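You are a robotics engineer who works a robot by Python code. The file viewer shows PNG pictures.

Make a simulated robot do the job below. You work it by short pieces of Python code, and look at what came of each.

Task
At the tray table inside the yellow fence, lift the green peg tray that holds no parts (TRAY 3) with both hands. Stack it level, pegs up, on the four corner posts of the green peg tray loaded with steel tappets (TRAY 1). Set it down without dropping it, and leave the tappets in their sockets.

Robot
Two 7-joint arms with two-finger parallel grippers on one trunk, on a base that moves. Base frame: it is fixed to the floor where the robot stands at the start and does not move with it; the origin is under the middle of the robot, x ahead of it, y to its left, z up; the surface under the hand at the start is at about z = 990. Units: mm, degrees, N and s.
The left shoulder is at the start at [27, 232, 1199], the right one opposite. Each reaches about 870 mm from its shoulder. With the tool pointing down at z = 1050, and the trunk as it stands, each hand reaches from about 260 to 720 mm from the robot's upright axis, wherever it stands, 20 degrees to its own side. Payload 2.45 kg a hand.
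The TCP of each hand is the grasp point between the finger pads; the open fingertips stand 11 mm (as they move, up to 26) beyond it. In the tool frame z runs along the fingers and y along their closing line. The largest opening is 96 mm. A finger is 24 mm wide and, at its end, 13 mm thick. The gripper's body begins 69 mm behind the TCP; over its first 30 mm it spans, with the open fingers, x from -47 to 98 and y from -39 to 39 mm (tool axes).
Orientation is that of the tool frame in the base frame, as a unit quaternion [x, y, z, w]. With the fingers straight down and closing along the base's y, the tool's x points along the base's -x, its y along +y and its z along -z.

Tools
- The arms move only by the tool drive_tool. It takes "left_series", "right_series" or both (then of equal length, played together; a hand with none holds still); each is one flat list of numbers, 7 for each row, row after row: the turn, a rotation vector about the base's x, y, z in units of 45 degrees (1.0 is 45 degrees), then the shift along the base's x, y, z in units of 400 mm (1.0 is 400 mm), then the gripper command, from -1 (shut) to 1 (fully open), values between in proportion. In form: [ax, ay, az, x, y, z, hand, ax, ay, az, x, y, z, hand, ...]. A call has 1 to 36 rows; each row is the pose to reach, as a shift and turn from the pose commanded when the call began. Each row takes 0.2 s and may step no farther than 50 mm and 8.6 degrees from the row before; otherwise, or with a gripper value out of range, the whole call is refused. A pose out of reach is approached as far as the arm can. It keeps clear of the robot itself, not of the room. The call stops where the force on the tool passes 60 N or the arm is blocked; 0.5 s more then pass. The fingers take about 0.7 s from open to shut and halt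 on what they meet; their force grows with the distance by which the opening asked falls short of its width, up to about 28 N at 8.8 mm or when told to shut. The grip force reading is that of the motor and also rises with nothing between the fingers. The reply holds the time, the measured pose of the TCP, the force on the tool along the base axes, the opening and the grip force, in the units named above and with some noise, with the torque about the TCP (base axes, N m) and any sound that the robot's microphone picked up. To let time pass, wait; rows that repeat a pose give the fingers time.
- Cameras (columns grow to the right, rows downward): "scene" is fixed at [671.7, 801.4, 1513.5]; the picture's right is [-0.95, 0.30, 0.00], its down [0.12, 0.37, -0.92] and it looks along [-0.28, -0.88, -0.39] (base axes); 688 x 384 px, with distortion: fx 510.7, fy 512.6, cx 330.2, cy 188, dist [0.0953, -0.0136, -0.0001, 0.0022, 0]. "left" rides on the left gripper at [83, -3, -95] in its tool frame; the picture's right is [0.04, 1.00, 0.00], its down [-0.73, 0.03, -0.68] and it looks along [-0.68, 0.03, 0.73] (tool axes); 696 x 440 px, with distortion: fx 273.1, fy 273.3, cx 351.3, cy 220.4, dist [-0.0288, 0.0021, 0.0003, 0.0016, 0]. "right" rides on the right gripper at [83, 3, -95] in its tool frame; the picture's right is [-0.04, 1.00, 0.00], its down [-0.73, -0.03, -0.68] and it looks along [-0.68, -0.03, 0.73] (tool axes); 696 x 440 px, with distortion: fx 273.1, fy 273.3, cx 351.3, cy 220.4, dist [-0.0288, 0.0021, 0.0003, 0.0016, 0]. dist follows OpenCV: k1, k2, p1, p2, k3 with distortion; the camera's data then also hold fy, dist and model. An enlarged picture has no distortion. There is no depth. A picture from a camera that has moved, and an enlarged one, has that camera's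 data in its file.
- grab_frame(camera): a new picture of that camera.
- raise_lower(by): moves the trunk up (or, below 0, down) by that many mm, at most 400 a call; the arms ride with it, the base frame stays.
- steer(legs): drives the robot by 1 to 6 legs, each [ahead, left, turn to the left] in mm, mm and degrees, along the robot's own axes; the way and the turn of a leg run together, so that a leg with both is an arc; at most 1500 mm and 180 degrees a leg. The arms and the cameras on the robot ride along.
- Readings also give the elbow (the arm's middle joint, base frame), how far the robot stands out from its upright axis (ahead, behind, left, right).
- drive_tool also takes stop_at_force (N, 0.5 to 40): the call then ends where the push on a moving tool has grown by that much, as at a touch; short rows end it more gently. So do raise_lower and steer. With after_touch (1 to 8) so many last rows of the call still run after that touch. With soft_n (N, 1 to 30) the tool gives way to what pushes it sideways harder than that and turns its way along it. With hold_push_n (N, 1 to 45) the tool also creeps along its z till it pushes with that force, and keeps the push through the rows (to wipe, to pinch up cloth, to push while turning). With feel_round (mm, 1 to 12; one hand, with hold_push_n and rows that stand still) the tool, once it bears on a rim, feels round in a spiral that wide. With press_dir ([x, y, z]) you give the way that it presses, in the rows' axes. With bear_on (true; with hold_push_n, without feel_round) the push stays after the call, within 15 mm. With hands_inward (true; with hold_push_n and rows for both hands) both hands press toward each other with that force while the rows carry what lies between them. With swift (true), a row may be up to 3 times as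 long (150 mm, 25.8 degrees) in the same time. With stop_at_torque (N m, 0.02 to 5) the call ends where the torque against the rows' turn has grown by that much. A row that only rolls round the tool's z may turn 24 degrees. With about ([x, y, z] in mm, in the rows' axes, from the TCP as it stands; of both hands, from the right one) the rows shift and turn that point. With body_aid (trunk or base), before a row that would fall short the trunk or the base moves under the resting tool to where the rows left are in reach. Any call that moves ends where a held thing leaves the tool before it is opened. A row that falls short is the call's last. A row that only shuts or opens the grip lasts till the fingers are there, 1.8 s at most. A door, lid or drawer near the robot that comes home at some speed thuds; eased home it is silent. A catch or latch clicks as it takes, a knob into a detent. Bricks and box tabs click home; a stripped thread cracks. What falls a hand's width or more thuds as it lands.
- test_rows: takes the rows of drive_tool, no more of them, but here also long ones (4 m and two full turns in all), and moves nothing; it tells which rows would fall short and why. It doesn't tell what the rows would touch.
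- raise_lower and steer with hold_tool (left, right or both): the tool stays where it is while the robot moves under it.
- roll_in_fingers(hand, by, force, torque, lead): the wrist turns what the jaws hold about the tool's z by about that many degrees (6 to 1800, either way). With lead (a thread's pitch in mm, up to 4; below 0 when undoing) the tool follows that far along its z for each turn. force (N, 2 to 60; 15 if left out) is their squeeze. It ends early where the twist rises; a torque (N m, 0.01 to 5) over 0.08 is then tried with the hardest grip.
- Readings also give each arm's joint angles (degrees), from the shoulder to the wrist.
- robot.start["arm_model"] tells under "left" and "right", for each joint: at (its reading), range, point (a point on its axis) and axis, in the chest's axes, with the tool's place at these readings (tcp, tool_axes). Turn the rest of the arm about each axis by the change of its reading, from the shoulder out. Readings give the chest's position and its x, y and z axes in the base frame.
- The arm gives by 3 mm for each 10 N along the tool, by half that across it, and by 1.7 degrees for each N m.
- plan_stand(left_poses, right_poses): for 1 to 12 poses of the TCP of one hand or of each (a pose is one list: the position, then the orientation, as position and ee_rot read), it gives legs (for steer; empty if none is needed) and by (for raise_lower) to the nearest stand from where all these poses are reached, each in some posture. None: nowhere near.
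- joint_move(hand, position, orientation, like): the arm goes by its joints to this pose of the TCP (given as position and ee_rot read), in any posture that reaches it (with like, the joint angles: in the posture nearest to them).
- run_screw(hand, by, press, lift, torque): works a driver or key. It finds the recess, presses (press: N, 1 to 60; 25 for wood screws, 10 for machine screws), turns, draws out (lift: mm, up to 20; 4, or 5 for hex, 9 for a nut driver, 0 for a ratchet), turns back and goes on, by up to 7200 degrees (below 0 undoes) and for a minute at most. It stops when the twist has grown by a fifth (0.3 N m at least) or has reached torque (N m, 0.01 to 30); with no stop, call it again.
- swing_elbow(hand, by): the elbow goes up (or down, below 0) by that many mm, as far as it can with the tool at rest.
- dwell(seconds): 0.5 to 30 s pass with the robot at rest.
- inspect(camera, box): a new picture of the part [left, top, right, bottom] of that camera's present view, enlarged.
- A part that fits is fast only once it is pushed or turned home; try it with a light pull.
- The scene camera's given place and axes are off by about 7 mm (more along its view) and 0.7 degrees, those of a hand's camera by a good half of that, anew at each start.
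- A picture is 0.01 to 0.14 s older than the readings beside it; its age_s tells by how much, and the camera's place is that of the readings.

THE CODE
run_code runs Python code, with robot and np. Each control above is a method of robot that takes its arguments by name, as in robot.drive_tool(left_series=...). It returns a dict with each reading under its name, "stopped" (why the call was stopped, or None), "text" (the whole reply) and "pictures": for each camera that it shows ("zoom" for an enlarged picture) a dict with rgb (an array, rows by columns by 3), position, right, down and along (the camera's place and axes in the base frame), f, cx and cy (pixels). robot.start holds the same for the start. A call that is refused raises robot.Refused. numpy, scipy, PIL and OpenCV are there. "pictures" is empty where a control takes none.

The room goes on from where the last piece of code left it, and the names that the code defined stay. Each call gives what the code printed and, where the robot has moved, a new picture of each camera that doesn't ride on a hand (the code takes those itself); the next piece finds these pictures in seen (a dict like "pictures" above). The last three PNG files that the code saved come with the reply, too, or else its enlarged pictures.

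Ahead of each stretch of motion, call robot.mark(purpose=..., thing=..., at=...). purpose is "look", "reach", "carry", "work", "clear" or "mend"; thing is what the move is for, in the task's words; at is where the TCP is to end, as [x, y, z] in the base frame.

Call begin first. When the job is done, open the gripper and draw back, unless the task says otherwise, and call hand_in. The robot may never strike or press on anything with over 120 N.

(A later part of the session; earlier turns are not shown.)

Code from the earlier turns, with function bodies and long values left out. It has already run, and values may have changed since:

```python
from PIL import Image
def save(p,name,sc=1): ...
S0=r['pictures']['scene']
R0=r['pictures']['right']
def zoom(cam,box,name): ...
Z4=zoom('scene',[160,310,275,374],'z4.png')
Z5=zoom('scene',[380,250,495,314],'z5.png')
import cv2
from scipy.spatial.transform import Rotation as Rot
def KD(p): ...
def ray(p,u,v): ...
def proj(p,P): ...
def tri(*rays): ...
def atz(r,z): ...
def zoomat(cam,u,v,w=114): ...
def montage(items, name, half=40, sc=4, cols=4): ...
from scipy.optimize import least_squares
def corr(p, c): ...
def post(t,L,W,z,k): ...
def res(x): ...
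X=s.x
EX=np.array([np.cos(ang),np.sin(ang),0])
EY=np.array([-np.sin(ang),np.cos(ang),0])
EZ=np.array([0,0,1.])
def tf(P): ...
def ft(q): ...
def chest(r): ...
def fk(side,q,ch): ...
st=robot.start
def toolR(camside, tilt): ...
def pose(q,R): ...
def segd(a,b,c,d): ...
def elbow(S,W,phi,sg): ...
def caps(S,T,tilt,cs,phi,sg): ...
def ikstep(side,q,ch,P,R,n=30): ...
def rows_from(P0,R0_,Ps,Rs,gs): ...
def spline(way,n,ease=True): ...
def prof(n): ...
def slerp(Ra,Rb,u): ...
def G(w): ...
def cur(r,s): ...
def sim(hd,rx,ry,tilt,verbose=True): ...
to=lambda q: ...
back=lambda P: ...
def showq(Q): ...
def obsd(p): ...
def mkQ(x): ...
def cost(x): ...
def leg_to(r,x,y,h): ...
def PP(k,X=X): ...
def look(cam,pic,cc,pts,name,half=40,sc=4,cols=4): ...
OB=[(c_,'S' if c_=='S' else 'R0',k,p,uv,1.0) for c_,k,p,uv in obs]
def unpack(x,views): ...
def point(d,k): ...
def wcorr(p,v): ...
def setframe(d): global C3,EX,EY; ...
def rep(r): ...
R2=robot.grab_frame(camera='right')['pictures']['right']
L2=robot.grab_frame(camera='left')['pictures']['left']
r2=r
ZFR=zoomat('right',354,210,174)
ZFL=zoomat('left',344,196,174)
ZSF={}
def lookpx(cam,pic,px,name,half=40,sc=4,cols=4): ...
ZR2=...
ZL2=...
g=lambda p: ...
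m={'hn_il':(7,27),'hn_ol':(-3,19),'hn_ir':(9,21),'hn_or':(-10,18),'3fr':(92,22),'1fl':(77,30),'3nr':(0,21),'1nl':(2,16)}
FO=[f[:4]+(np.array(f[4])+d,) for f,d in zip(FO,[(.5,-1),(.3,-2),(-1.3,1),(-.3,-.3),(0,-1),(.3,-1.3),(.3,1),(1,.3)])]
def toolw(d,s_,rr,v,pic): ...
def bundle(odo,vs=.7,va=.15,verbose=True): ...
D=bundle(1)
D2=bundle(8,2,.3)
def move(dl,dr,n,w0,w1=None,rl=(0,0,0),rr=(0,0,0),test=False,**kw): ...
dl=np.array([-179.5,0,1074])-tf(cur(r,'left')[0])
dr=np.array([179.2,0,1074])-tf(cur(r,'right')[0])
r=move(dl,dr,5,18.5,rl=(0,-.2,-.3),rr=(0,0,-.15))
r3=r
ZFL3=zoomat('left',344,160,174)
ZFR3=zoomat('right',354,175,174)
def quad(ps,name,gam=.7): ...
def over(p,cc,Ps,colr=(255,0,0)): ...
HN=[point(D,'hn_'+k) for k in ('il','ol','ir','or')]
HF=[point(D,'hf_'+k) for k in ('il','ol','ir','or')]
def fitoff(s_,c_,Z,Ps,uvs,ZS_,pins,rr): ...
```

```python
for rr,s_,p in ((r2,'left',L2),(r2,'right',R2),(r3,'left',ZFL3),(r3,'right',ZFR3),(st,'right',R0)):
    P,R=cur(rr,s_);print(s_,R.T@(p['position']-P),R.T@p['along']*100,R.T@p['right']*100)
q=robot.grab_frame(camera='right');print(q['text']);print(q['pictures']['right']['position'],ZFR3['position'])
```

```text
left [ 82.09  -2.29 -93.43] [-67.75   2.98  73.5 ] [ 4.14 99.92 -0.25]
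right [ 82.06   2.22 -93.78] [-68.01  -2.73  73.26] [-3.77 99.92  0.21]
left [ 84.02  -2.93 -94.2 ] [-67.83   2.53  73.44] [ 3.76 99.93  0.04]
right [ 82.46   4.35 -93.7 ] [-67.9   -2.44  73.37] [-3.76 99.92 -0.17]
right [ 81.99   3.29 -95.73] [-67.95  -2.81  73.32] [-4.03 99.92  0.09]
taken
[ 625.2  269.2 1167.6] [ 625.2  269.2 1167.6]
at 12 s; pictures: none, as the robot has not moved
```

```python
CT={'left':(np.array([83,-3,-95.]),np.array([.0395,.9992,0]),np.array([-.679,.027,.7335])),'right':(np.array([83,3,-95.]),np.array([-.0395,.9992,0]),np.array([-.679,-.027,.7335]))}
def toolpic(s_,p):
    t,ri,al=CT[s_];A=np.stack([ri,np.cross(al,ri),al],1);B=np.stack([p['right'],p['down'],p['along']],1)
    U,_,Vt=np.linalg.svd(B@A.T);R=U@Vt
    return p['position']-R@t,R
def toolw(d,s_,rr,v,pic):
    return toolpic(s_,wcorr(pic,d['v'+v]))
for k,uv in zip(('il','ol','ir','or'),[(414,114),(326,112),(395,420),(324,418)]): OB.append(('L','L3','hn_'+k,ZFL3,np.array(uv,float),1.5))
for k,uv in zip(('il','ol','ir','or'),[(303,114),(388,111),(321,402),(390,400)]): OB.append(('R','R3','hf_'+k,ZFR3,np.array(uv,float),1.5))
D=bundle(1,.5,.1);setframe(D);RT=toolR(1,0)
for s_,v,pic in (('left','L3',ZFL3),('right','R3',ZFR3)):
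    P,R=toolw(D,s_,None,v,pic);print(s_,tf(P),tf(toolpic(s_,pic)[0]),np.degrees(Rot.from_matrix(R@RT.T).as_rotvec()))
    print(proj(corr(ZSF[s_+'3'],D['S']),[P+R@np.array([D['pin'][0],sg*22.7,D['pin'][2]+.15]) for sg in (1,-1)]).ravel())
for s_,c_,v,pic,Z,a,b in (('left','L','L2',L2,ZFL,(268,88),(400,317)),('left','L','L2',L2,ZFL,(449,93),(324,338)),('right','R','R2',R2,ZFR,(255,101),(380,346))):
    Pp,e=tri(ray(wcorr(corr(Z,D[c_]),D['v'+v]),*a),ray(corr(ZSF[s_],D['S']),*b));P,R=toolw(D,s_,r2,v,pic);print('tip',R.T@(Pp-P),e)
for z in (1016,1020): print(z,'handle foot',tf(atz(ray(corr(Z4,D['S']),368,284),z)),tf(atz(ray(corr(Z5,D['S']),287,246),z)))
```

```text
odo 1 chi2 47.195806751604394 max res 0.961535337903797 pin [ 13.02  23.97 -21.86]
  S [ 7.28  3.18 12.02  0.23  0.76  0.48] +- [1.06 2.63 1.53 0.03 0.07 0.04]
  R [-0.69 -6.69 -9.04  0.16 -0.13  0.38] +- [0.18 1.95 2.11 0.09 0.08 0.08]
  L [ 2.87  0.19 -4.25 -0.17 -0.07 -0.17] +- [0.24 1.94 2.13 0.13 0.12 0.1 ]
  dim [ 348.96  219.06 1063.09] +- [0.47 0.33 2.85]
  3 [458.25 160.61   8.41] +- [0.27 0.4  0.07]
  1 [496.06 -94.64   8.42] +- [0.42 0.52 0.08]
  B [ 533.73 -349.02    8.42] +- [0.72 0.8  0.08]
  h [ 173.34  184.58   25.53 1039.76] +- [0.23 0.25 0.08 2.86]
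  vL2 [-0.66  0.25  0.66 -0.01  0.04 -0.03] +- [0.34 0.37 0.34 0.09 0.09 0.08]
  vL3 [ 0.21 -0.66  0.32 -0.07 -0.02 -0.  ] +- [0.36 0.38 0.43 0.09 0.09 0.09]
  vR0 [-1.29 -0.51 -0.39 -0.04  0.07  0.01] +- [0.64 0.63 0.35 0.06 0.08 0.07]
  vR1 [ 0.6   0.02 -0.47  0.02  0.02 -0.06] +- [0.36 0.48 0.36 0.09 0.07 0.07]
  vR2 [ 0.5   0.82 -0.07  0.02 -0.04 -0.03] +- [0.37 0.38 0.33 0.08 0.06 0.07]
  vR3 [-0.28 -0.31 -0.02 -0.01  0.03  0.03] +- [0.37 0.39 0.42 0.09 0.09 0.09]
left [-179.9     0.91 1071.93] [-180.03    1.72 1071.5 ] [-0.01  0.01 -0.17]
[320.24  87.89 453.86  51.29]
right [ 178.18   -0.24 1072.57] [ 178.51    0.03 1072.58] [ 0.02 -0.07  0.25]
[230.99  90.96 429.08  36.15]
tip [ 12.09 -12.08  24.55] [0.6563878795221408, 0.6563878795221473]
tip [11.04 11.76 25.67] [0.018508504906905632, 0.01850850490687933]
tip [ 12.45 -11.75  23.77] [0.06850842583505207, 0.0685084258349012]
1016 handle foot [ 172.7    21.51 1016.  ] [-177.24   21.76 1016.  ]
1020 handle foot [ 173.69   26.21 1020.  ] [-173.39   26.46 1020.  ]
at 12 s; pictures: none, as the robot has not moved
```

```python
r=move([.7,-.8,-23.6],[.7,.2,-24.2],4,18.5,stop_at_force=8);rep(r)
if r['stopped'] is None:
    r=robot.drive_tool(left_series=[0,0,0,0,0,0,-1],right_series=[0,0,0,0,0,0,-1]);rep(r)
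rG=r
ZFL4=zoomat('left',344,160,174);ZFR4=zoomat('right',354,175,174)
for s_ in ('left','right'):
    P,R=cur(r,s_);u,v=proj(corr(S0,D['S']),P-[0,0,15])[0];ZSF[s_+'4']=zoomat('scene',u,v,116)
quad([ZFL4,ZFR4,over(ZSF['left4'],D['S'],HN),over(ZSF['right4'],D['S'],HF)],'f.png')
print(tf(toolpic('left',ZFL4)[0]),tf(toolpic('right',ZFR4)[0]))
```

```text
stopped None t 13.1 base [-27.3, -126.6, 61.7] chest [-19.1, -118.9, 1197.1]
left tcp [-179.45   -0.48 1049.2 ] rot [ 0.    0.   -0.06] F [-1.11  0.67  0.8 ] T [ 0.03  0.01 -0.02] w 18.6 0.1 elbow [-445.  181. 1227.] [96.3, -5.2, -84.2, 88.8, 94.2, -95.3, -49.2]
right tcp [ 179.53    1.77 1049.9 ] rot [0.   0.   0.11] F [ 0.18 -0.13 -0.9 ] T [0.   0.01 0.02] w 19.1 0.0 elbow [  10. -274. 1270.] [111.2, 47.6, -114.7, 62.3, -74.1, 86.9, -25.2]
{"left joints allow a turn about the tool's z of": [120.0, -220.0], "right joints allow a turn about the tool's z of": [200.0, -140.0], 'trunk travel left (down, up)': [-366.0, 201.0], 'stands out': [686.0, 307.0, 289.0, 546.0]}
stopped None t 13.7 base [-27.3, -126.6, 61.7] chest [-19.4, -118.9, 1197.1]
left tcp [-179.17   -0.62 1049.6 ] rot [-0.1  -0.24 -0.13] F [-0.14  0.42 -0.4 ] T [ 0.05 -0.25  0.11] w 11.6 27.5 elbow [-445.  181. 1227.] [96.4, -5.2, -84.2, 88.8, 94.0, -95.1, -49.0]
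right tcp [ 179.52    1.67 1049.9 ] rot [-0.05  0.41  0.19] F [-2.55 -0.13  0.  ] T [-0.05  0.26 -0.07] w 11.6 28.2 elbow [  10. -273. 1268.] [111.0, 47.4, -114.6, 61.7, -73.7, 87.2, -25.6]
{"left joints allow a turn about the tool's z of": [120.0, -220.0], "right joints allow a turn about the tool's z of": [200.0, -140.0], 'trunk travel left (down, up)': [-366.0, 201.0], 'stands out': [687.0, 307.0, 289.0, 545.0]}
[-179.24   -1.52 1049.38] [ 178.81   -0.96 1048.58]
at 14 s; pictures: scene, f.png
```

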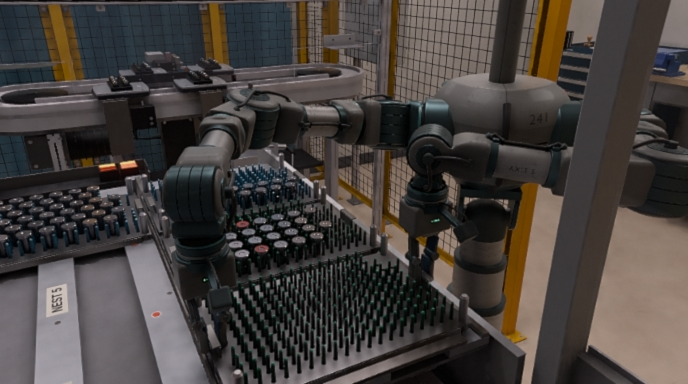

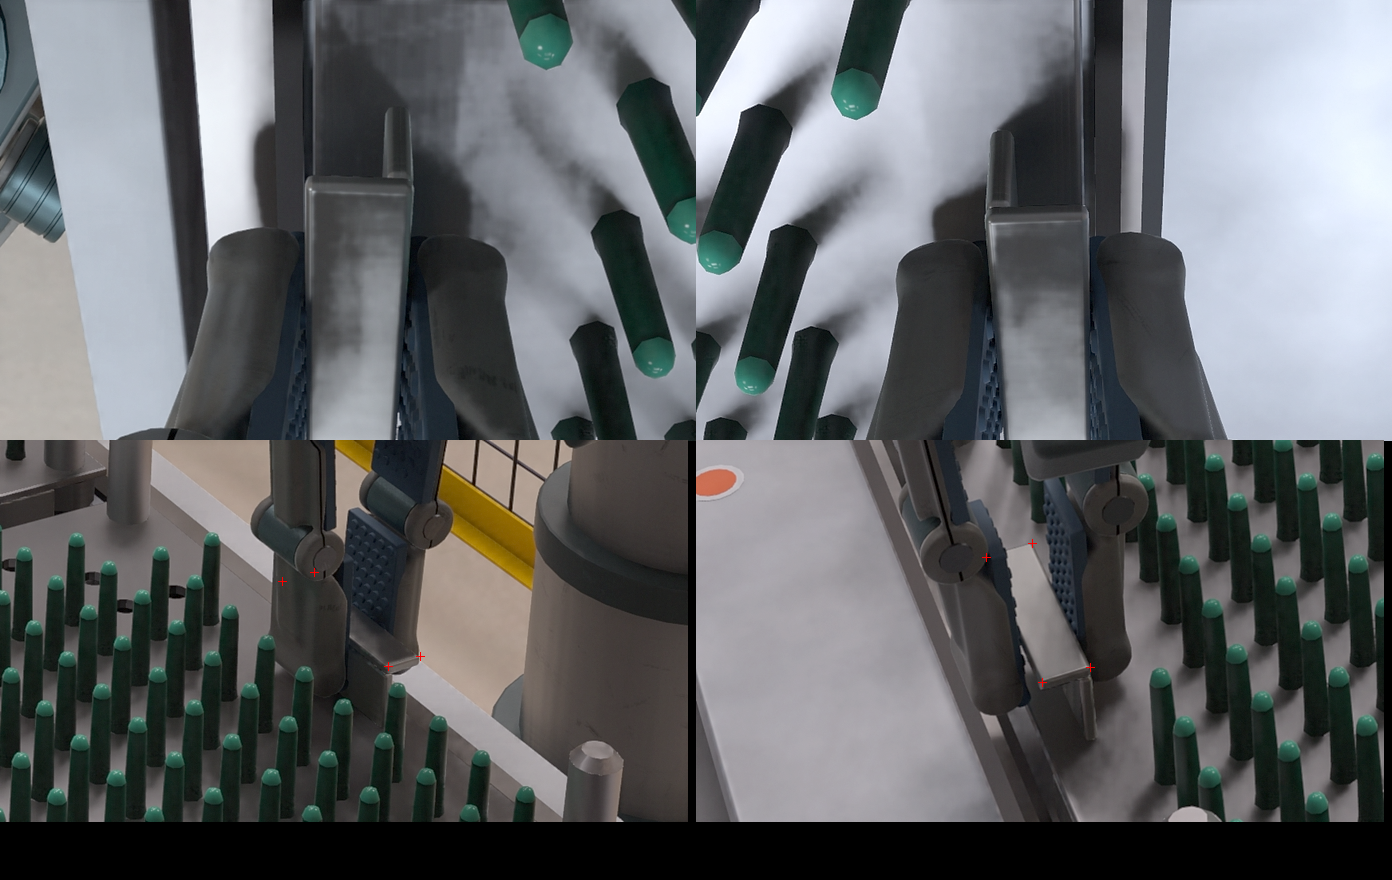

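```python
print(move([0,0,90],[0,0,90],6,0,test=True)['text'])
off=tf(np.r_[D['1'][:2],0]);print(off)
robot.mark(purpose='carry',thing='empty green peg tray (TRAY 3)',at=[float(v) for v in ft([179+off[0],off[1],1106])])
r=move([0,0,15],[0,0,15],5,0);rep(r)
ZFL5=zoomat('left',344,160,174);ZFR5=zoomat('right',354,175,174)
quad([ZFL5,ZFR5,zoomat('scene',457,315,116),zoomat('scene',207,287,116)],'f.png')
print(tf(toolpic('left',ZFL5)[0]),tf(toolpic('right',ZFR5)[0]))
```

```text
every row is in reach
[   0.09 -258.03    0.  ]
stopped None t 16.1 base [-27.3, -126.6, 61.7] chest [-14.7, -117.2, 1196.5]
left tcp [-179.42   -0.28 1065.4 ] rot [-0.2  -0.47  0.03] F [ -2.08  -0.4  -13.2 ] T [-0.03 -0.35  0.08] w 11.6 27.5 elbow [-447.  184. 1236.] [97.6, -4.7, -82.5, 89.7, 95.2, -96.4, -48.4]
right tcp [ 178.45    0.61 1065.6 ] rot [-0.15  0.17  0.11] F [  1.18   0.43 -14.4 ] T [-0.03  0.26 -0.05] w 11.6 27.9 elbow [  10. -279. 1279.] [112.9, 47.6, -114.2, 62.8, -74.0, 89.1, -24.5]
{"left joints allow a turn about the tool's z of": [120.0, -220.0], "right joints allow a turn about the tool's z of": [200.0, -140.0], 'trunk travel left (down, up)': [-366.0, 201.0], 'stands out': [687.0, 307.0, 286.0, 549.0]}
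[-178.38   -1.43 1065.16] [ 177.98   -0.25 1065.59]
at 16 s; pictures: scene, f.png
```

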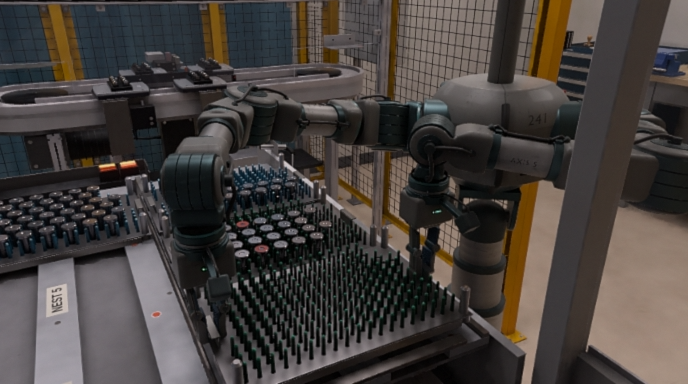

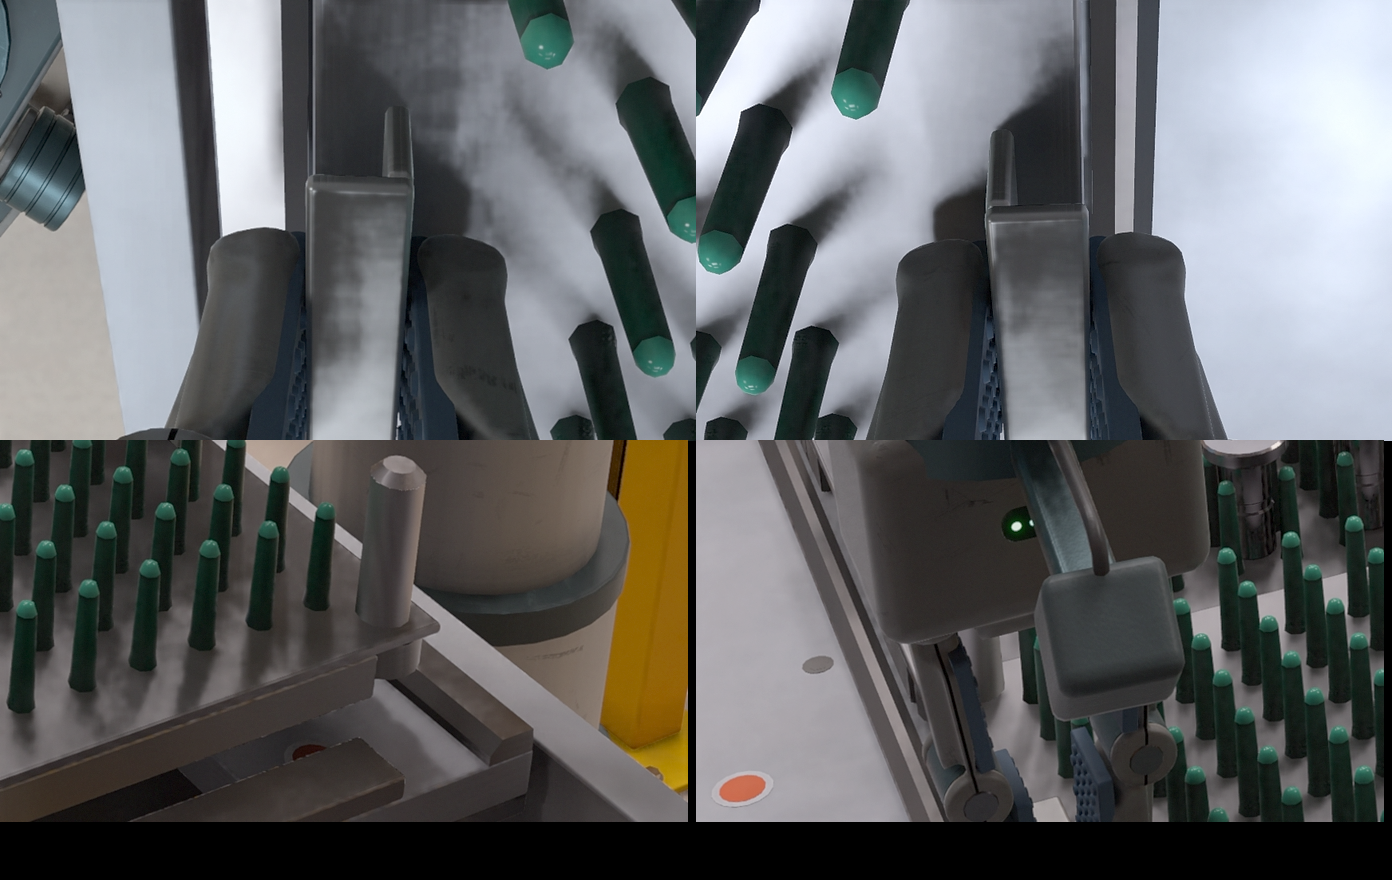

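```python
r=move([0,0,73],[0,0,73],7,0);rep(r)
ZFL6=zoomat('left',344,160,174);ZFR6=zoomat('right',354,175,174)
Sd=corr(S0,D['S'])
za=zoomat('scene',*proj(Sd,point(D,'3nl')+[0,0,55])[0],130);zb=zoomat('scene',*proj(Sd,point(D,'3fl')+[0,0,55])[0],130)
quad([ZFL6,ZFR6,over(za,D['S'],[point(D,'3nl')+[0,0,88-h] for h in (0,43.5,60)]),over(zb,D['S'],[point(D,'3fl')+[0,0,88-h] for h in (0,43.5,60)])],'f.png')
print(tf(toolpic('left',ZFL6)[0]),tf(toolpic('right',ZFR6)[0]))
```

```text
stopped None t 17.9 base [-27.3, -126.6, 61.7] chest [-14.8, -117.2, 1196.9]
left tcp [-179.48    0.03 1137.8 ] rot [-0.19 -0.31  0.03] F [  3.35  -0.6  -14.7 ] T [-0.02 -0.42  0.08] w 11.6 28.2 elbow [-451.  176. 1289.] [106.1, -5.3, -79.4, 85.5, 103.1, -99.4, -50.2]
right tcp [ 177.55    0.65 1139.4 ] rot [-0.21  0.42  0.19] F [ -4.13  -0.6  -15.5 ] T [-0.04  0.37 -0.03] w 11.6 28.2 elbow [  -0. -268. 1305.] [118.9, 44.4, -114.2, 56.9, -71.7, 96.7, -27.2]
{"left joints allow a turn about the tool's z of": [120.0, -250.0], "right joints allow a turn about the tool's z of": [200.0, -140.0], 'trunk travel left (down, up)': [-366.0, 201.0], 'stands out': [687.0, 307.0, 287.0, 534.0]}
[-179.48   -2.71 1137.97] [ 178.61    0.08 1138.96]
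at 18 s; pictures: scene, f.png
```

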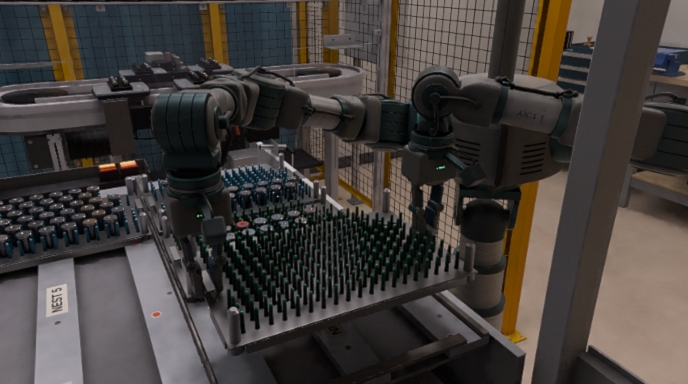

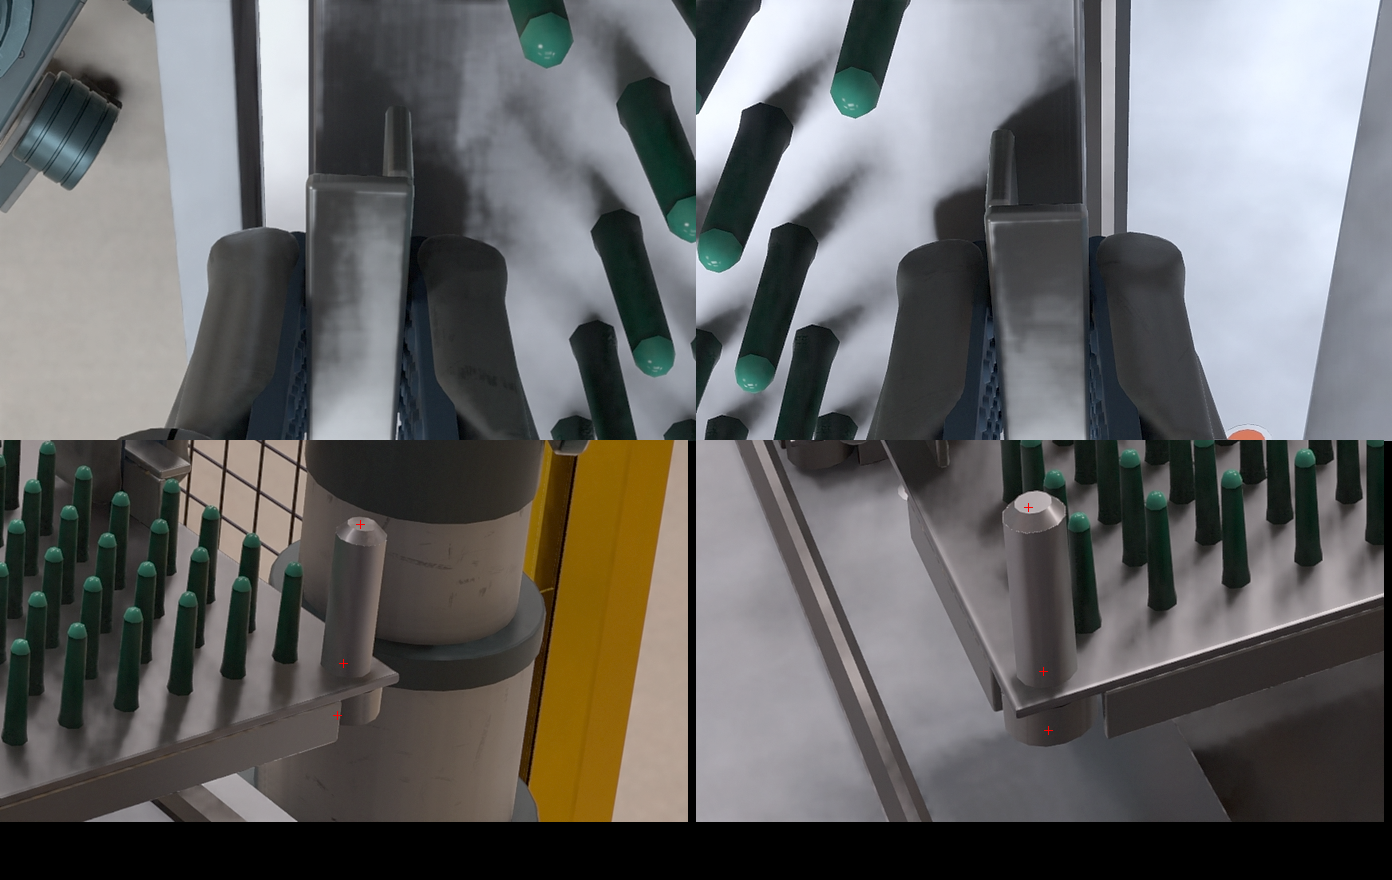

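```python
x0,y0,h0=r['robot x, y, heading'];d=(off[0]+.5)*EX+(off[1]+.3)*EY
lg=leg_to(r,x0+d[0],y0+d[1],h0);print(lg)
r=robot.steer(legs=[lg]);rep(r)
R7=robot.grab_frame(camera='right')['pictures']['right'];L7=robot.grab_frame(camera='left')['pictures']['left']
print(tf(toolpic('left',L7)[0]),tf(toolpic('right',R7)[0]))
za=zoomat('scene',*proj(Sd,point(D,'1nl')+[0,0,35])[0],116);zb=zoomat('scene',*proj(Sd,point(D,'1fl')+[0,0,35])[0],116)
quad([L7,R7,over(za,D['S'],[point(D,'1nl')+[0,0,h] for h in (0,30,88)]),over(zb,D['S'],[point(D,'1fl')+[0,0,h] for h in (0,30,88)])],'f.png')
```

```text
[-206.27285579031187, -154.51544691314535, 0.0]
stopped None t 20.3 base [18.0, -381.0, 62.2] chest [30.4, -369.7, 1197.3]
left tcp [-172.54 -256.74 1136.1 ] rot [ 0.06 -0.25  0.19] F [  1.97   0.32 -14.  ] T [-0.03 -0.41 -0.05] w 11.6 27.8 elbow [-442.  -86. 1287.] [106.1, -5.5, -79.5, 85.2, 103.0, -99.5, -50.4]
right tcp [ 187.83 -252.68 1137.9 ] rot [-0.21  0.42  0.35] F [ -2.77   0.41 -15.1 ] T [-0.06  0.41 -0.04] w 11.6 27.8 elbow [   9. -525. 1307.] [118.9, 44.5, -114.2, 57.0, -71.8, 96.5, -27.2]
{'trunk travel left (down, up)': [-366.0, 201.0], 'stands out': [687.0, 301.0, 290.0, 535.0]}
[-171.46 -257.3  1136.3 ] [ 186.52 -254.01 1138.17]
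at 20 s; pictures: scene, f.png
```

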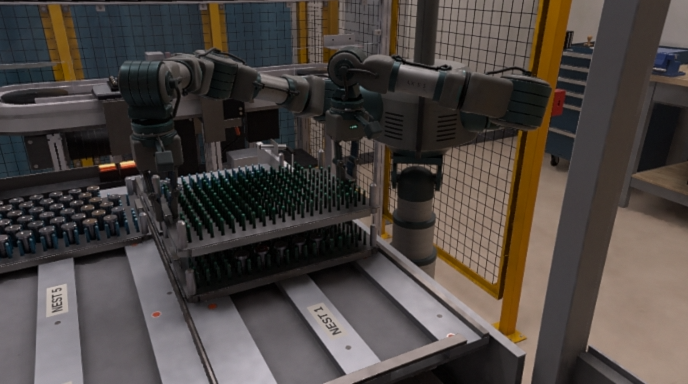

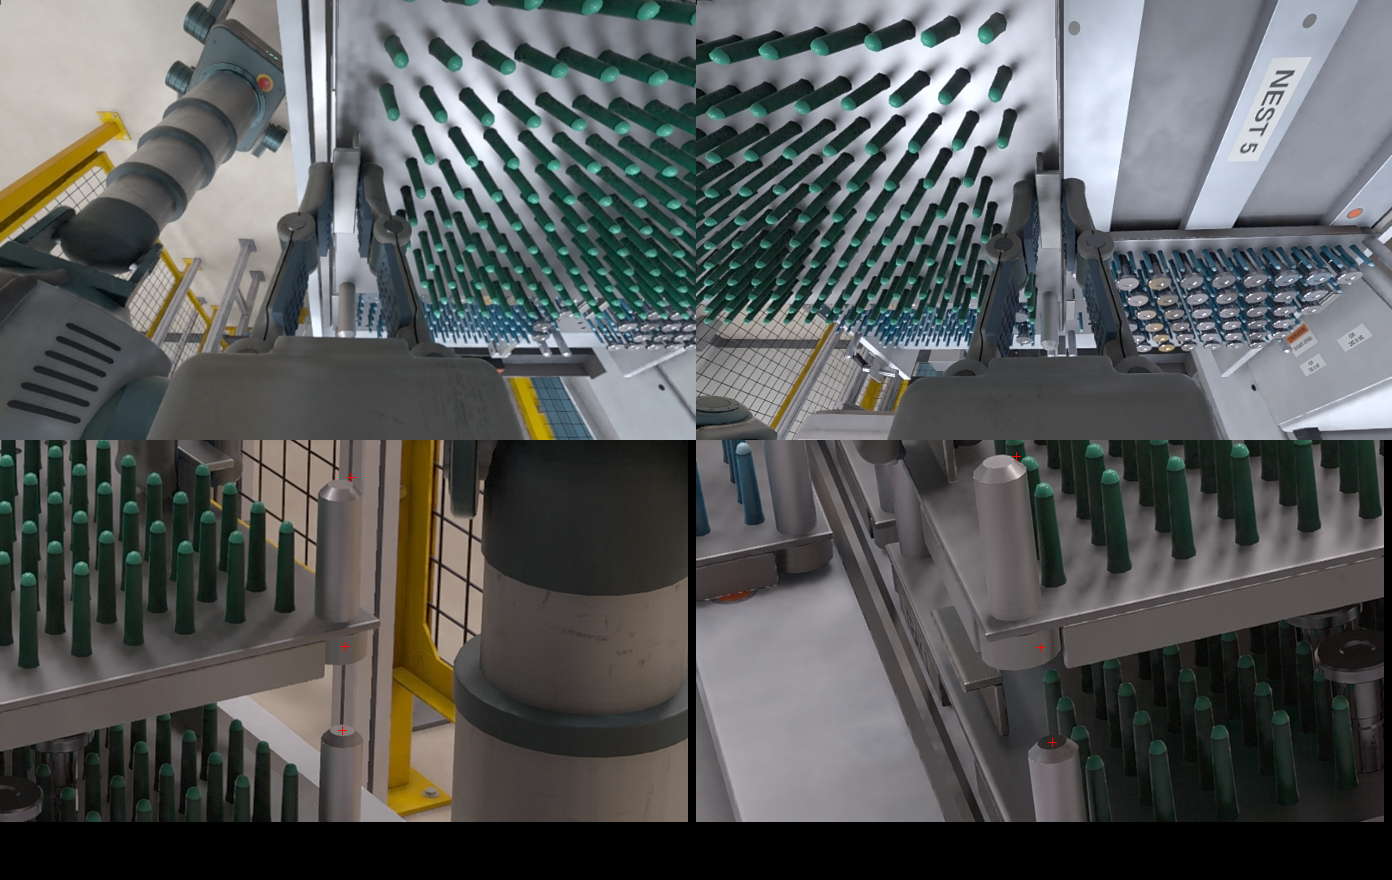

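```python
gL=tf(toolpic('left',ZFL4)[0]);gR=tf(toolpic('right',ZFR4)[0])
gL=(gL+tf(cur(rG,'left')[0]))/2;gR=(gR+tf(cur(rG,'right')[0]))/2
def handpose(r,Lp,Rp):
    a=(tf(toolpic('left',Lp)[0])+tf(cur(r,'left')[0]))/2-gL;b=(tf(toolpic('right',Rp)[0])+tf(cur(r,'right')[0]))/2-gR
    return np.r_[(a+b)/2-off,0,-np.degrees((b[2]-a[2])/358),np.degrees((b[1]-a[1])/358)]
def held(x,k):
    L,W,z=D['dim'];q=np.array([L/2*(1 if k[0]=='f' else -1),W/2*(1 if k[1]=='l' else -1),0])
    return ft(off+[0,0,z]+x[:3]+Rot.from_rotvec(np.radians(x[3:])).apply(q))
hp=handpose(r,L7,R7);print(hp)
ZH=look('scene',S0,D['S'],{k:held(hp,k) for k in ('nl','fl','nr','fr')}|{k:point(D,k) for k in ('1nl','1fl','1fr')},'m7.png')
```

```text
[ 7.52  3.2  87.75  0.   -0.33  0.36]
at 20 s; pictures: m7.png
```

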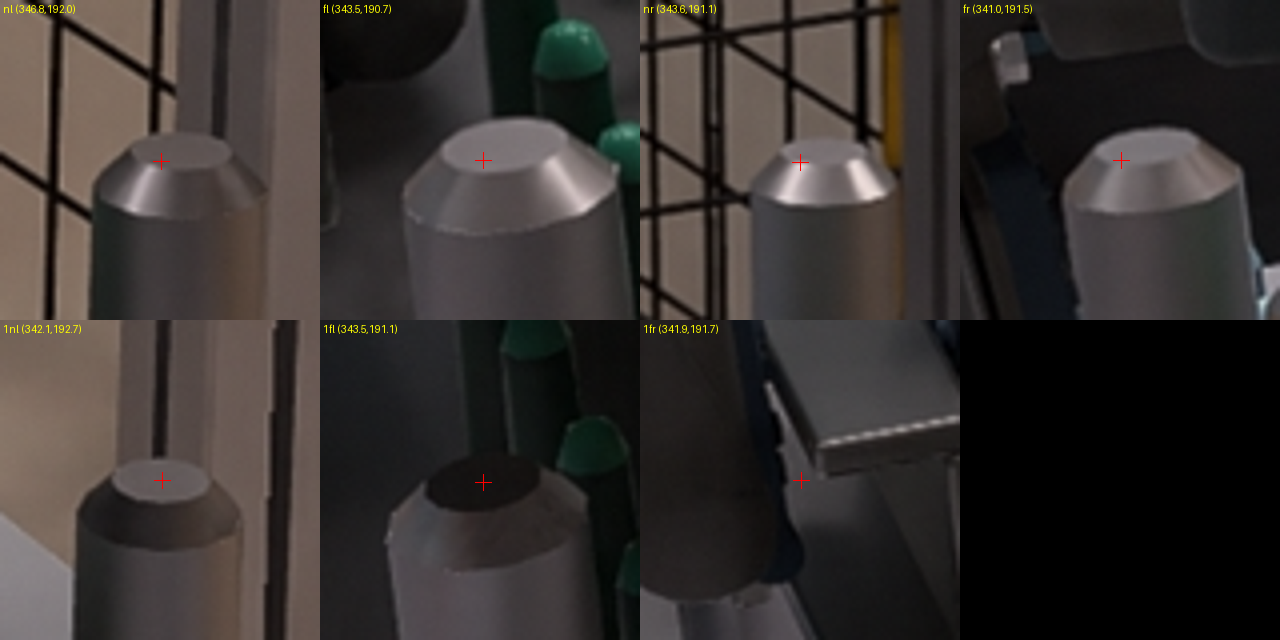

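```python
def fitheld(ZH,m,hp,sig=(3,3,.7,.3,.15,.2)):
    def res(x):
        e=[]
        for k,d in m.items(): e+=list((proj(corr(ZH[k][0],D['S']),held(x,k))[0]-ZH[k][1]-np.array(d)/4)/.4)
        return np.r_[e,(x-hp)/np.array(sig)]
    s=least_squares(res,hp);print('pose',s.x,'+-',np.sqrt(np.diag(np.linalg.inv(s.jac.T@s.jac))),'res',s.fun);return s.x
xh=fitheld(ZH,{'nl':(181-161,151-161),'fl':(505-483,144-160),'nr':(823-800,151-162),'fr':(1147-1121,146-160)},hp)
```

```text
pose [ 5.63  3.05 88.39 -0.03 -0.3   0.21] +- [0.11 0.32 0.15 0.04 0.03 0.03] res [-0.03 -0.13  0.05  0.16 -0.18  0.28  0.09 -0.16 -0.63 -0.05  0.91 -0.1   0.2  -0.77]
at 20 s; pictures: none, as the robot has not moved
```

```python
def correct(xh,z,n,**kw):
    d=np.array([0,0,z])-xh[:3];ro=-xh[3:];e=np.cross(np.radians(ro),[179,0,0])
    return move(d-e,d+e,n,0,rl=ro,rr=ro,**kw)
r=correct(xh,63.5,5);rep(r)
R8=robot.grab_frame(camera='right')['pictures']['right'];L8=robot.grab_frame(camera='left')['pictures']['left']
hp=handpose(r,L8,R8);print(hp)
x0=np.array([0,0,63.5,0,0,0])
ZH=look('scene',S0,D['S'],{k:held(x0,k) for k in ('nl','fl','nr','fr')},'m7.png')
za=zoomat('scene',*proj(Sd,point(D,'1nl')+[0,0,10])[0],116);zb=zoomat('scene',*proj(Sd,point(D,'1fl')+[0,0,10])[0],116)
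quad([za,zb],'f.png')
```

```text
stopped None t 22.5 base [17.6, -380.7, 62.2] chest [30.3, -369.1, 1196.1]
left tcp [-176.94 -257.1  1113.  ] rot [-0.17 -0.15 -0.06] F [  0.12  -1.23 -14.8 ] T [-0.12 -0.34 -0.04] w 11.6 28.1 elbow [-445.  -76. 1274.] [103.8, -4.8, -80.9, 88.2, 101.3, -97.9, -49.0]
right tcp [ 180.75 -257.5  1112.  ] rot [-0.2   0.58  0.03] F [  0.34   0.96 -14.7 ] T [ 0.04  0.3  -0.13] w 11.6 28.3 elbow [  13. -537. 1298.] [117.5, 47.1, -114.4, 62.0, -72.5, 93.8, -24.6]
{"left joints allow a turn about the tool's z of": [120.0, -250.0], "right joints allow a turn about the tool's z of": [200.0, -140.0], 'trunk travel left (down, up)': [-366.0, 201.0], 'stands out': [681.0, 301.0, 290.0, 546.0]}
[ 1.88  0.73 62.89  0.   -0.06 -0.25]
at 23 s; pictures: scene, m7.png, f.png
```

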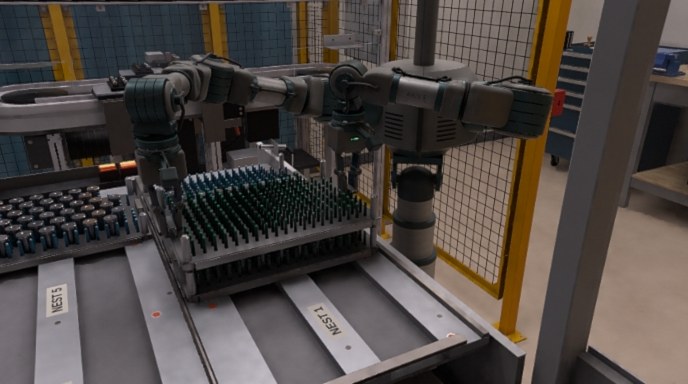

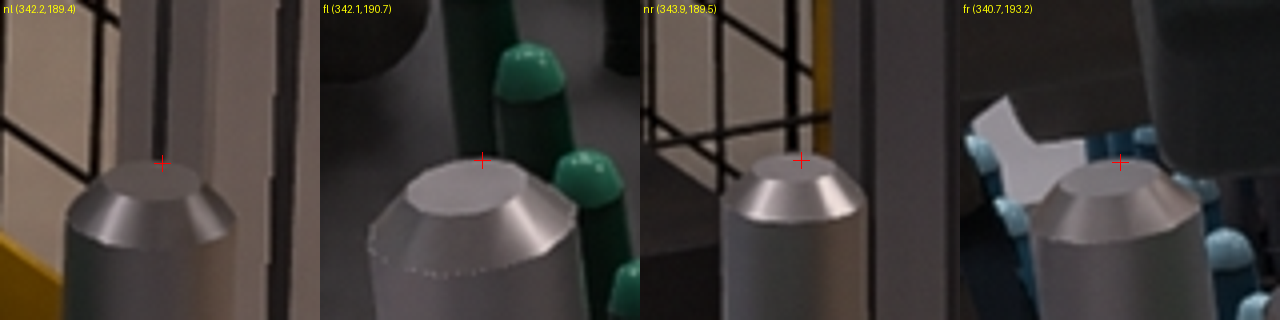

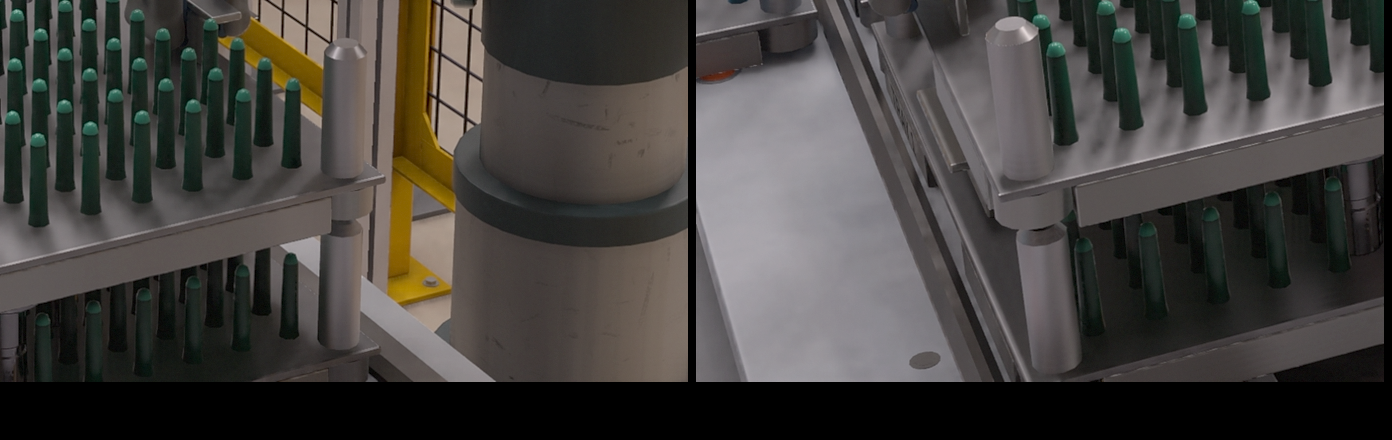

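```python
xh=fitheld(ZH,{'nl':(-10,19),'fl':(-15,28),'nr':(-7,6),'fr':(-7,16)},hp)
```

```text
pose [ 0.95  0.03 62.25 -0.19  0.13 -0.1 ] +- [0.11 0.33 0.16 0.04 0.03 0.03] res [-0.36 -0.58  0.26  0.31  0.82  0.76 -0.67 -0.6  -0.31 -0.24 -0.91 -0.63  1.26  0.74]
at 23 s; pictures: none, as the robot has not moved
```

```python
M=np.stack([EX,EY,EZ],1);ro=-xh[3:]*.8;e=np.cross(np.radians(ro),[179,0,0]);ser={}
for s_,sg in (('left',-1),('right',1)):
    ser[s_+'_series']=[float(v) for i in range(1,13) for v in list(M@ro/45)+list(M@(np.array([-xh[0],-xh[1],-1.8*i])+sg*e)/400)+[-1]]
r=robot.drive_tool(**ser,stop_at_force=8);rep(r)
R9=robot.grab_frame(camera='right')['pictures']['right'];L9=robot.grab_frame(camera='left')['pictures']['left']
hp=handpose(r,L9,R9);print(hp)
x0=np.array([0,0,hp[2],0,0,0])
ZH=look('scene',S0,D['S'],{k:held(x0,k) for k in ('nl','fl','nr','fr')},'m7.png')
za=zoomat('scene',*proj(Sd,point(D,'1nl')+[0,0,10])[0],116);zb=zoomat('scene',*proj(Sd,point(D,'1fl')+[0,0,10])[0],116)
quad([za,zb],'f.png')
```

```text
stopped stopped in row 12 (right hand): the force on the tool changed by as much as was asked; the commanded pose now lies on the row's line, as far along as the tool got t 25.5 base [17.6, -380.8, 62.2] chest [28.7, -369.1, 1198.1]
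left tcp [-178.89 -259.34 1097.  ] rot [ 0.09  0.07 -0.13] F [ -1.73  -0.76 -12.  ] T [ 0.   -0.33 -0.01] w 11.6 28.0 elbow [-443.  -75. 1266.] [102.3, -4.7, -82.0, 89.3, 99.9, -96.9, -48.3]
right tcp [ 179.57 -258.64 1096.3 ] rot [-0.13  0.5   0.19] F [  2.37   1.67 -12.9 ] T [ 0.07  0.31 -0.08] w 11.6 27.6 elbow [  17. -538. 1289.] [116.3, 47.9, -114.3, 63.4, -73.1, 92.2, -24.0]
{"left joints allow a turn about the tool's z of": [120.0, -250.0], "right joints allow a turn about the tool's z of": [200.0, -140.0], 'trunk travel left (down, up)': [-366.0, 201.0], 'stands out': [679.0, 301.0, 290.0, 549.0], 'stopped in row 12 (right hand)': "the force on the tool changed by as much as was asked; the commanded pose now lies on the row's line, as far along as the tool got"}
[ 0.19 -0.59 47.47  0.    0.02 -0.2 ]
at 25 s; pictures: scene, m7.png, f.png
```

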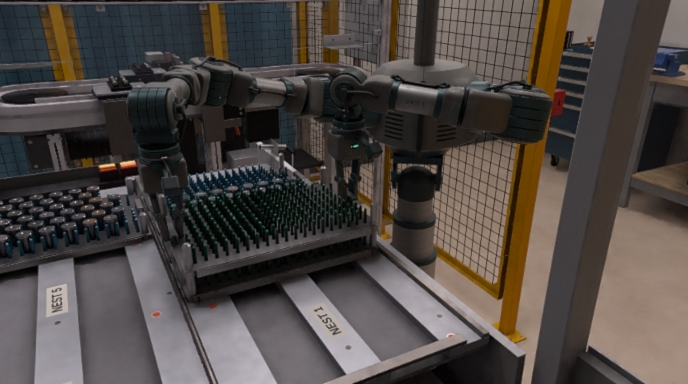

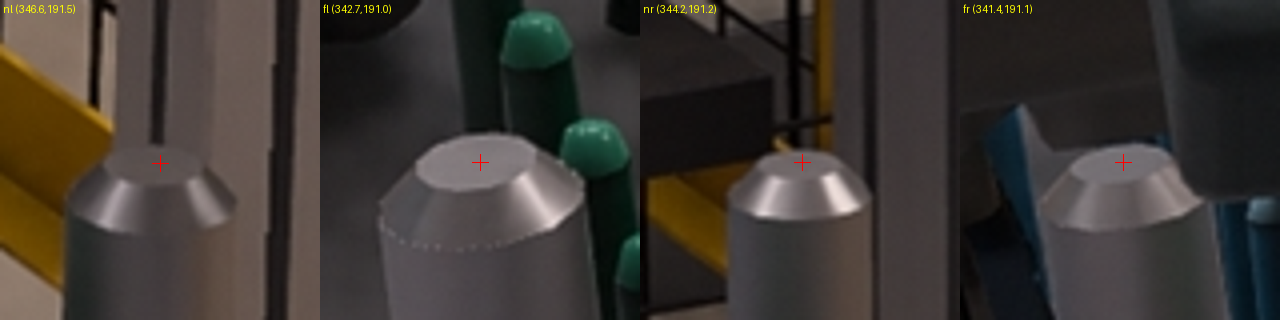

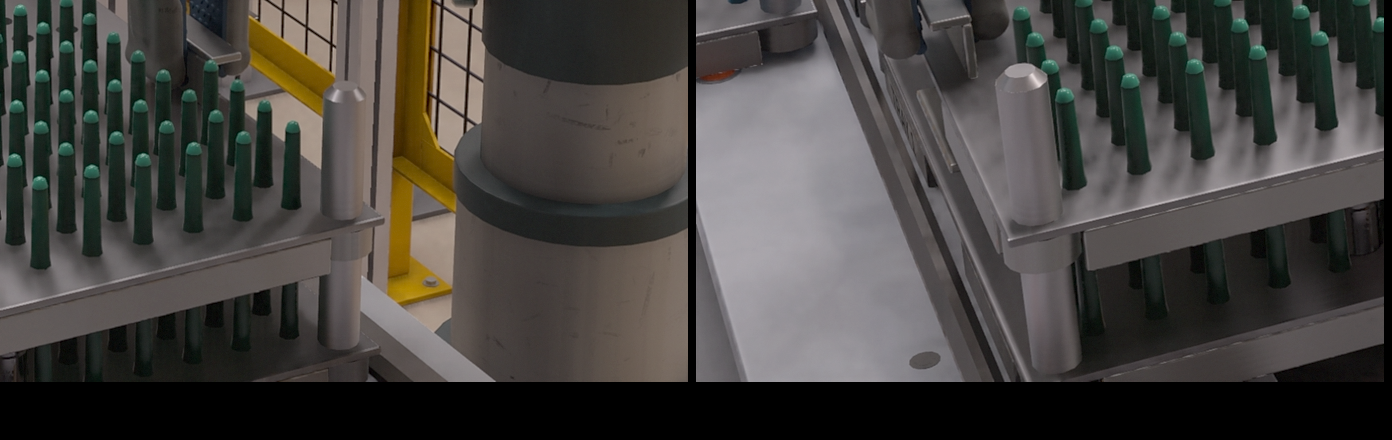

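```python
r=move([0,0,-3],[0,0,-3],3,0);rep(r)
R9=robot.grab_frame(camera='right')['pictures']['right'];L9=robot.grab_frame(camera='left')['pictures']['left']
hp=handpose(r,L9,R9);print(hp)
x0=np.array([0,0,47,0,0,0])
ZH=look('scene',S0,D['S'],{k:held(x0,k) for k in ('nl','fl','nr','fr')},'m7.png')
za=zoomat('scene',*proj(Sd,point(D,'1nl')+[0,0,10])[0],116);zb=zoomat('scene',*proj(Sd,point(D,'1fl')+[0,0,10])[0],116)
quad([zoomat('left',344,160,174),zoomat('right',354,175,174),za,zb],'f.png')
```

```text
stopped None t 26.3 base [17.7, -380.6, 62.2] chest [28.4, -369.3, 1198.4]
left tcp [-179.01 -259.53 1097.  ] rot [ 0.16 -0.01 -0.06] F [ 0.56 -0.99 -4.7 ] T [-0.04 -0.26  0.03] w 11.6 28.0 elbow [-444.  -74. 1263.] [102.2, -4.7, -82.0, 89.3, 99.8, -96.9, -48.3]
right tcp [ 179.47 -258.62 1096.3 ] rot [-0.13  0.5   0.19] F [ 3.14  3.48 -6.9 ] T [-0.02  0.34 -0.02] w 11.6 27.6 elbow [  17. -538. 1289.] [116.1, 47.9, -114.3, 63.3, -73.1, 92.2, -24.1]
{"left joints allow a turn about the tool's z of": [120.0, -250.0], "right joints allow a turn about the tool's z of": [200.0, -140.0], 'trunk travel left (down, up)': [-366.0, 201.0], 'stands out': [679.0, 301.0, 290.0, 549.0]}
[ 0.08 -0.69 47.48  0.    0.01 -0.16]
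at 26 s; pictures: scene, m7.png, f.png
```

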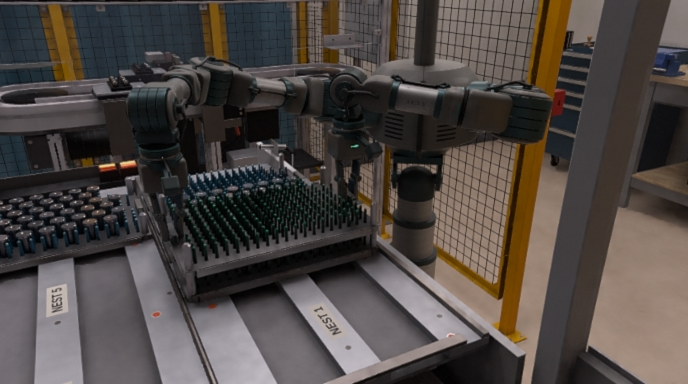

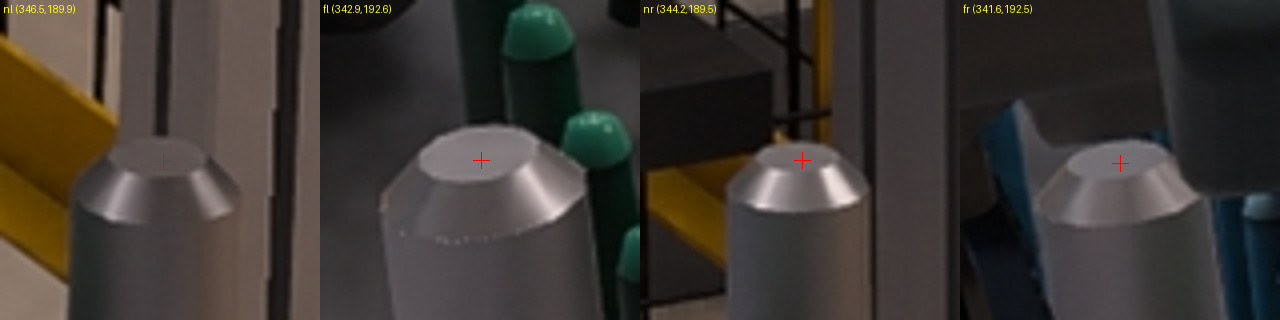

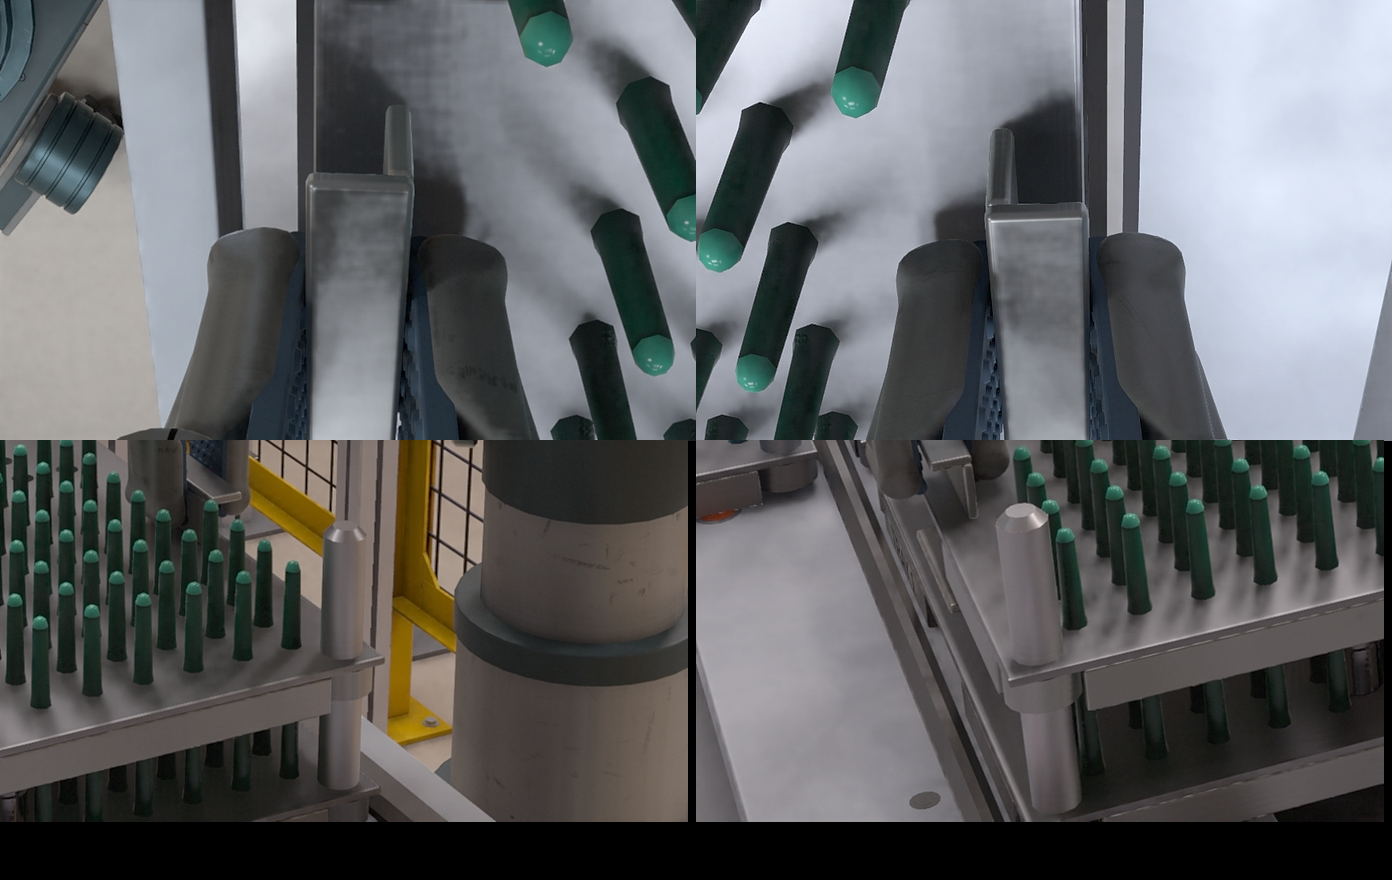

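```python
zs=[0,1,6,18,36,58,82,104,120,128,130];ws=[18.5]*5+[30,60,96,96,96,96]
row=[float(v) for z,w in zip(zs,ws) for v in [0,0,0,0,0,z/400,G(w)]]
t=robot.test_rows(left_series=row,right_series=row)['text'];print(t)
if 'every row' in t:
    robot.mark(purpose='clear',thing='stacked green peg tray (TRAY 3)',at=[float(v) for v in cur(r,'right')[0]+[0,0,127]])
    r=robot.drive_tool(left_series=row,right_series=row);rep(r)
    Ra=robot.grab_frame(camera='right')['pictures']['right'];La=robot.grab_frame(camera='left')['pictures']['left']
    ZH=look('scene',S0,D['S'],{k:held(np.array([0,0,47.5,0,0,0]),k) for k in ('nl','fl','nr','fr')},'m7.png')
    quad([La,Ra,zoomat('scene',275,235,260),zoomat('scene',175,235,116)],'f.png')
    za=zoomat('scene',240,275,116);zb=zoomat('scene',330,250,116)
    quad([za,zb,zoomat('left',342,262,116),zoomat('right',350,270,116)],'g.png',.5)
```

```text
every row is in reach
stopped None t 31.1 base [17.6, -380.8, 62.2] chest [25.6, -372.0, 1197.4]
left tcp [-177.08 -258.09 1223.2 ] rot [ 0.24 -0.1   0.03] F [0.92 0.77 0.3 ] T [-0.02 -0.03  0.  ] w 96.1 0.1 elbow [-453. -110. 1351.] [118.1, -6.8, -79.2, 76.3, 113.5, -102.6, -55.5]
right tcp [ 178.38 -257.75 1223.9 ] rot [0.27 0.39 0.19] F [-0.27  0.24 -0.5 ] T [-0.01 -0.03  0.01] w 95.7 0.2 elbow [ -10. -502. 1335.] [123.5, 39.5, -111.4, 46.6, -72.0, 106.0, -31.3]
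{"left joints allow a turn about the tool's z of": [120.0, -250.0], "right joints allow a turn about the tool's z of": [210.0, -140.0], 'trunk travel left (down, up)': [-366.0, 201.0], 'stands out': [678.0, 302.0, 291.0, 511.0]}
at 31 s; pictures: scene, m7.png, f.png, g.png
```

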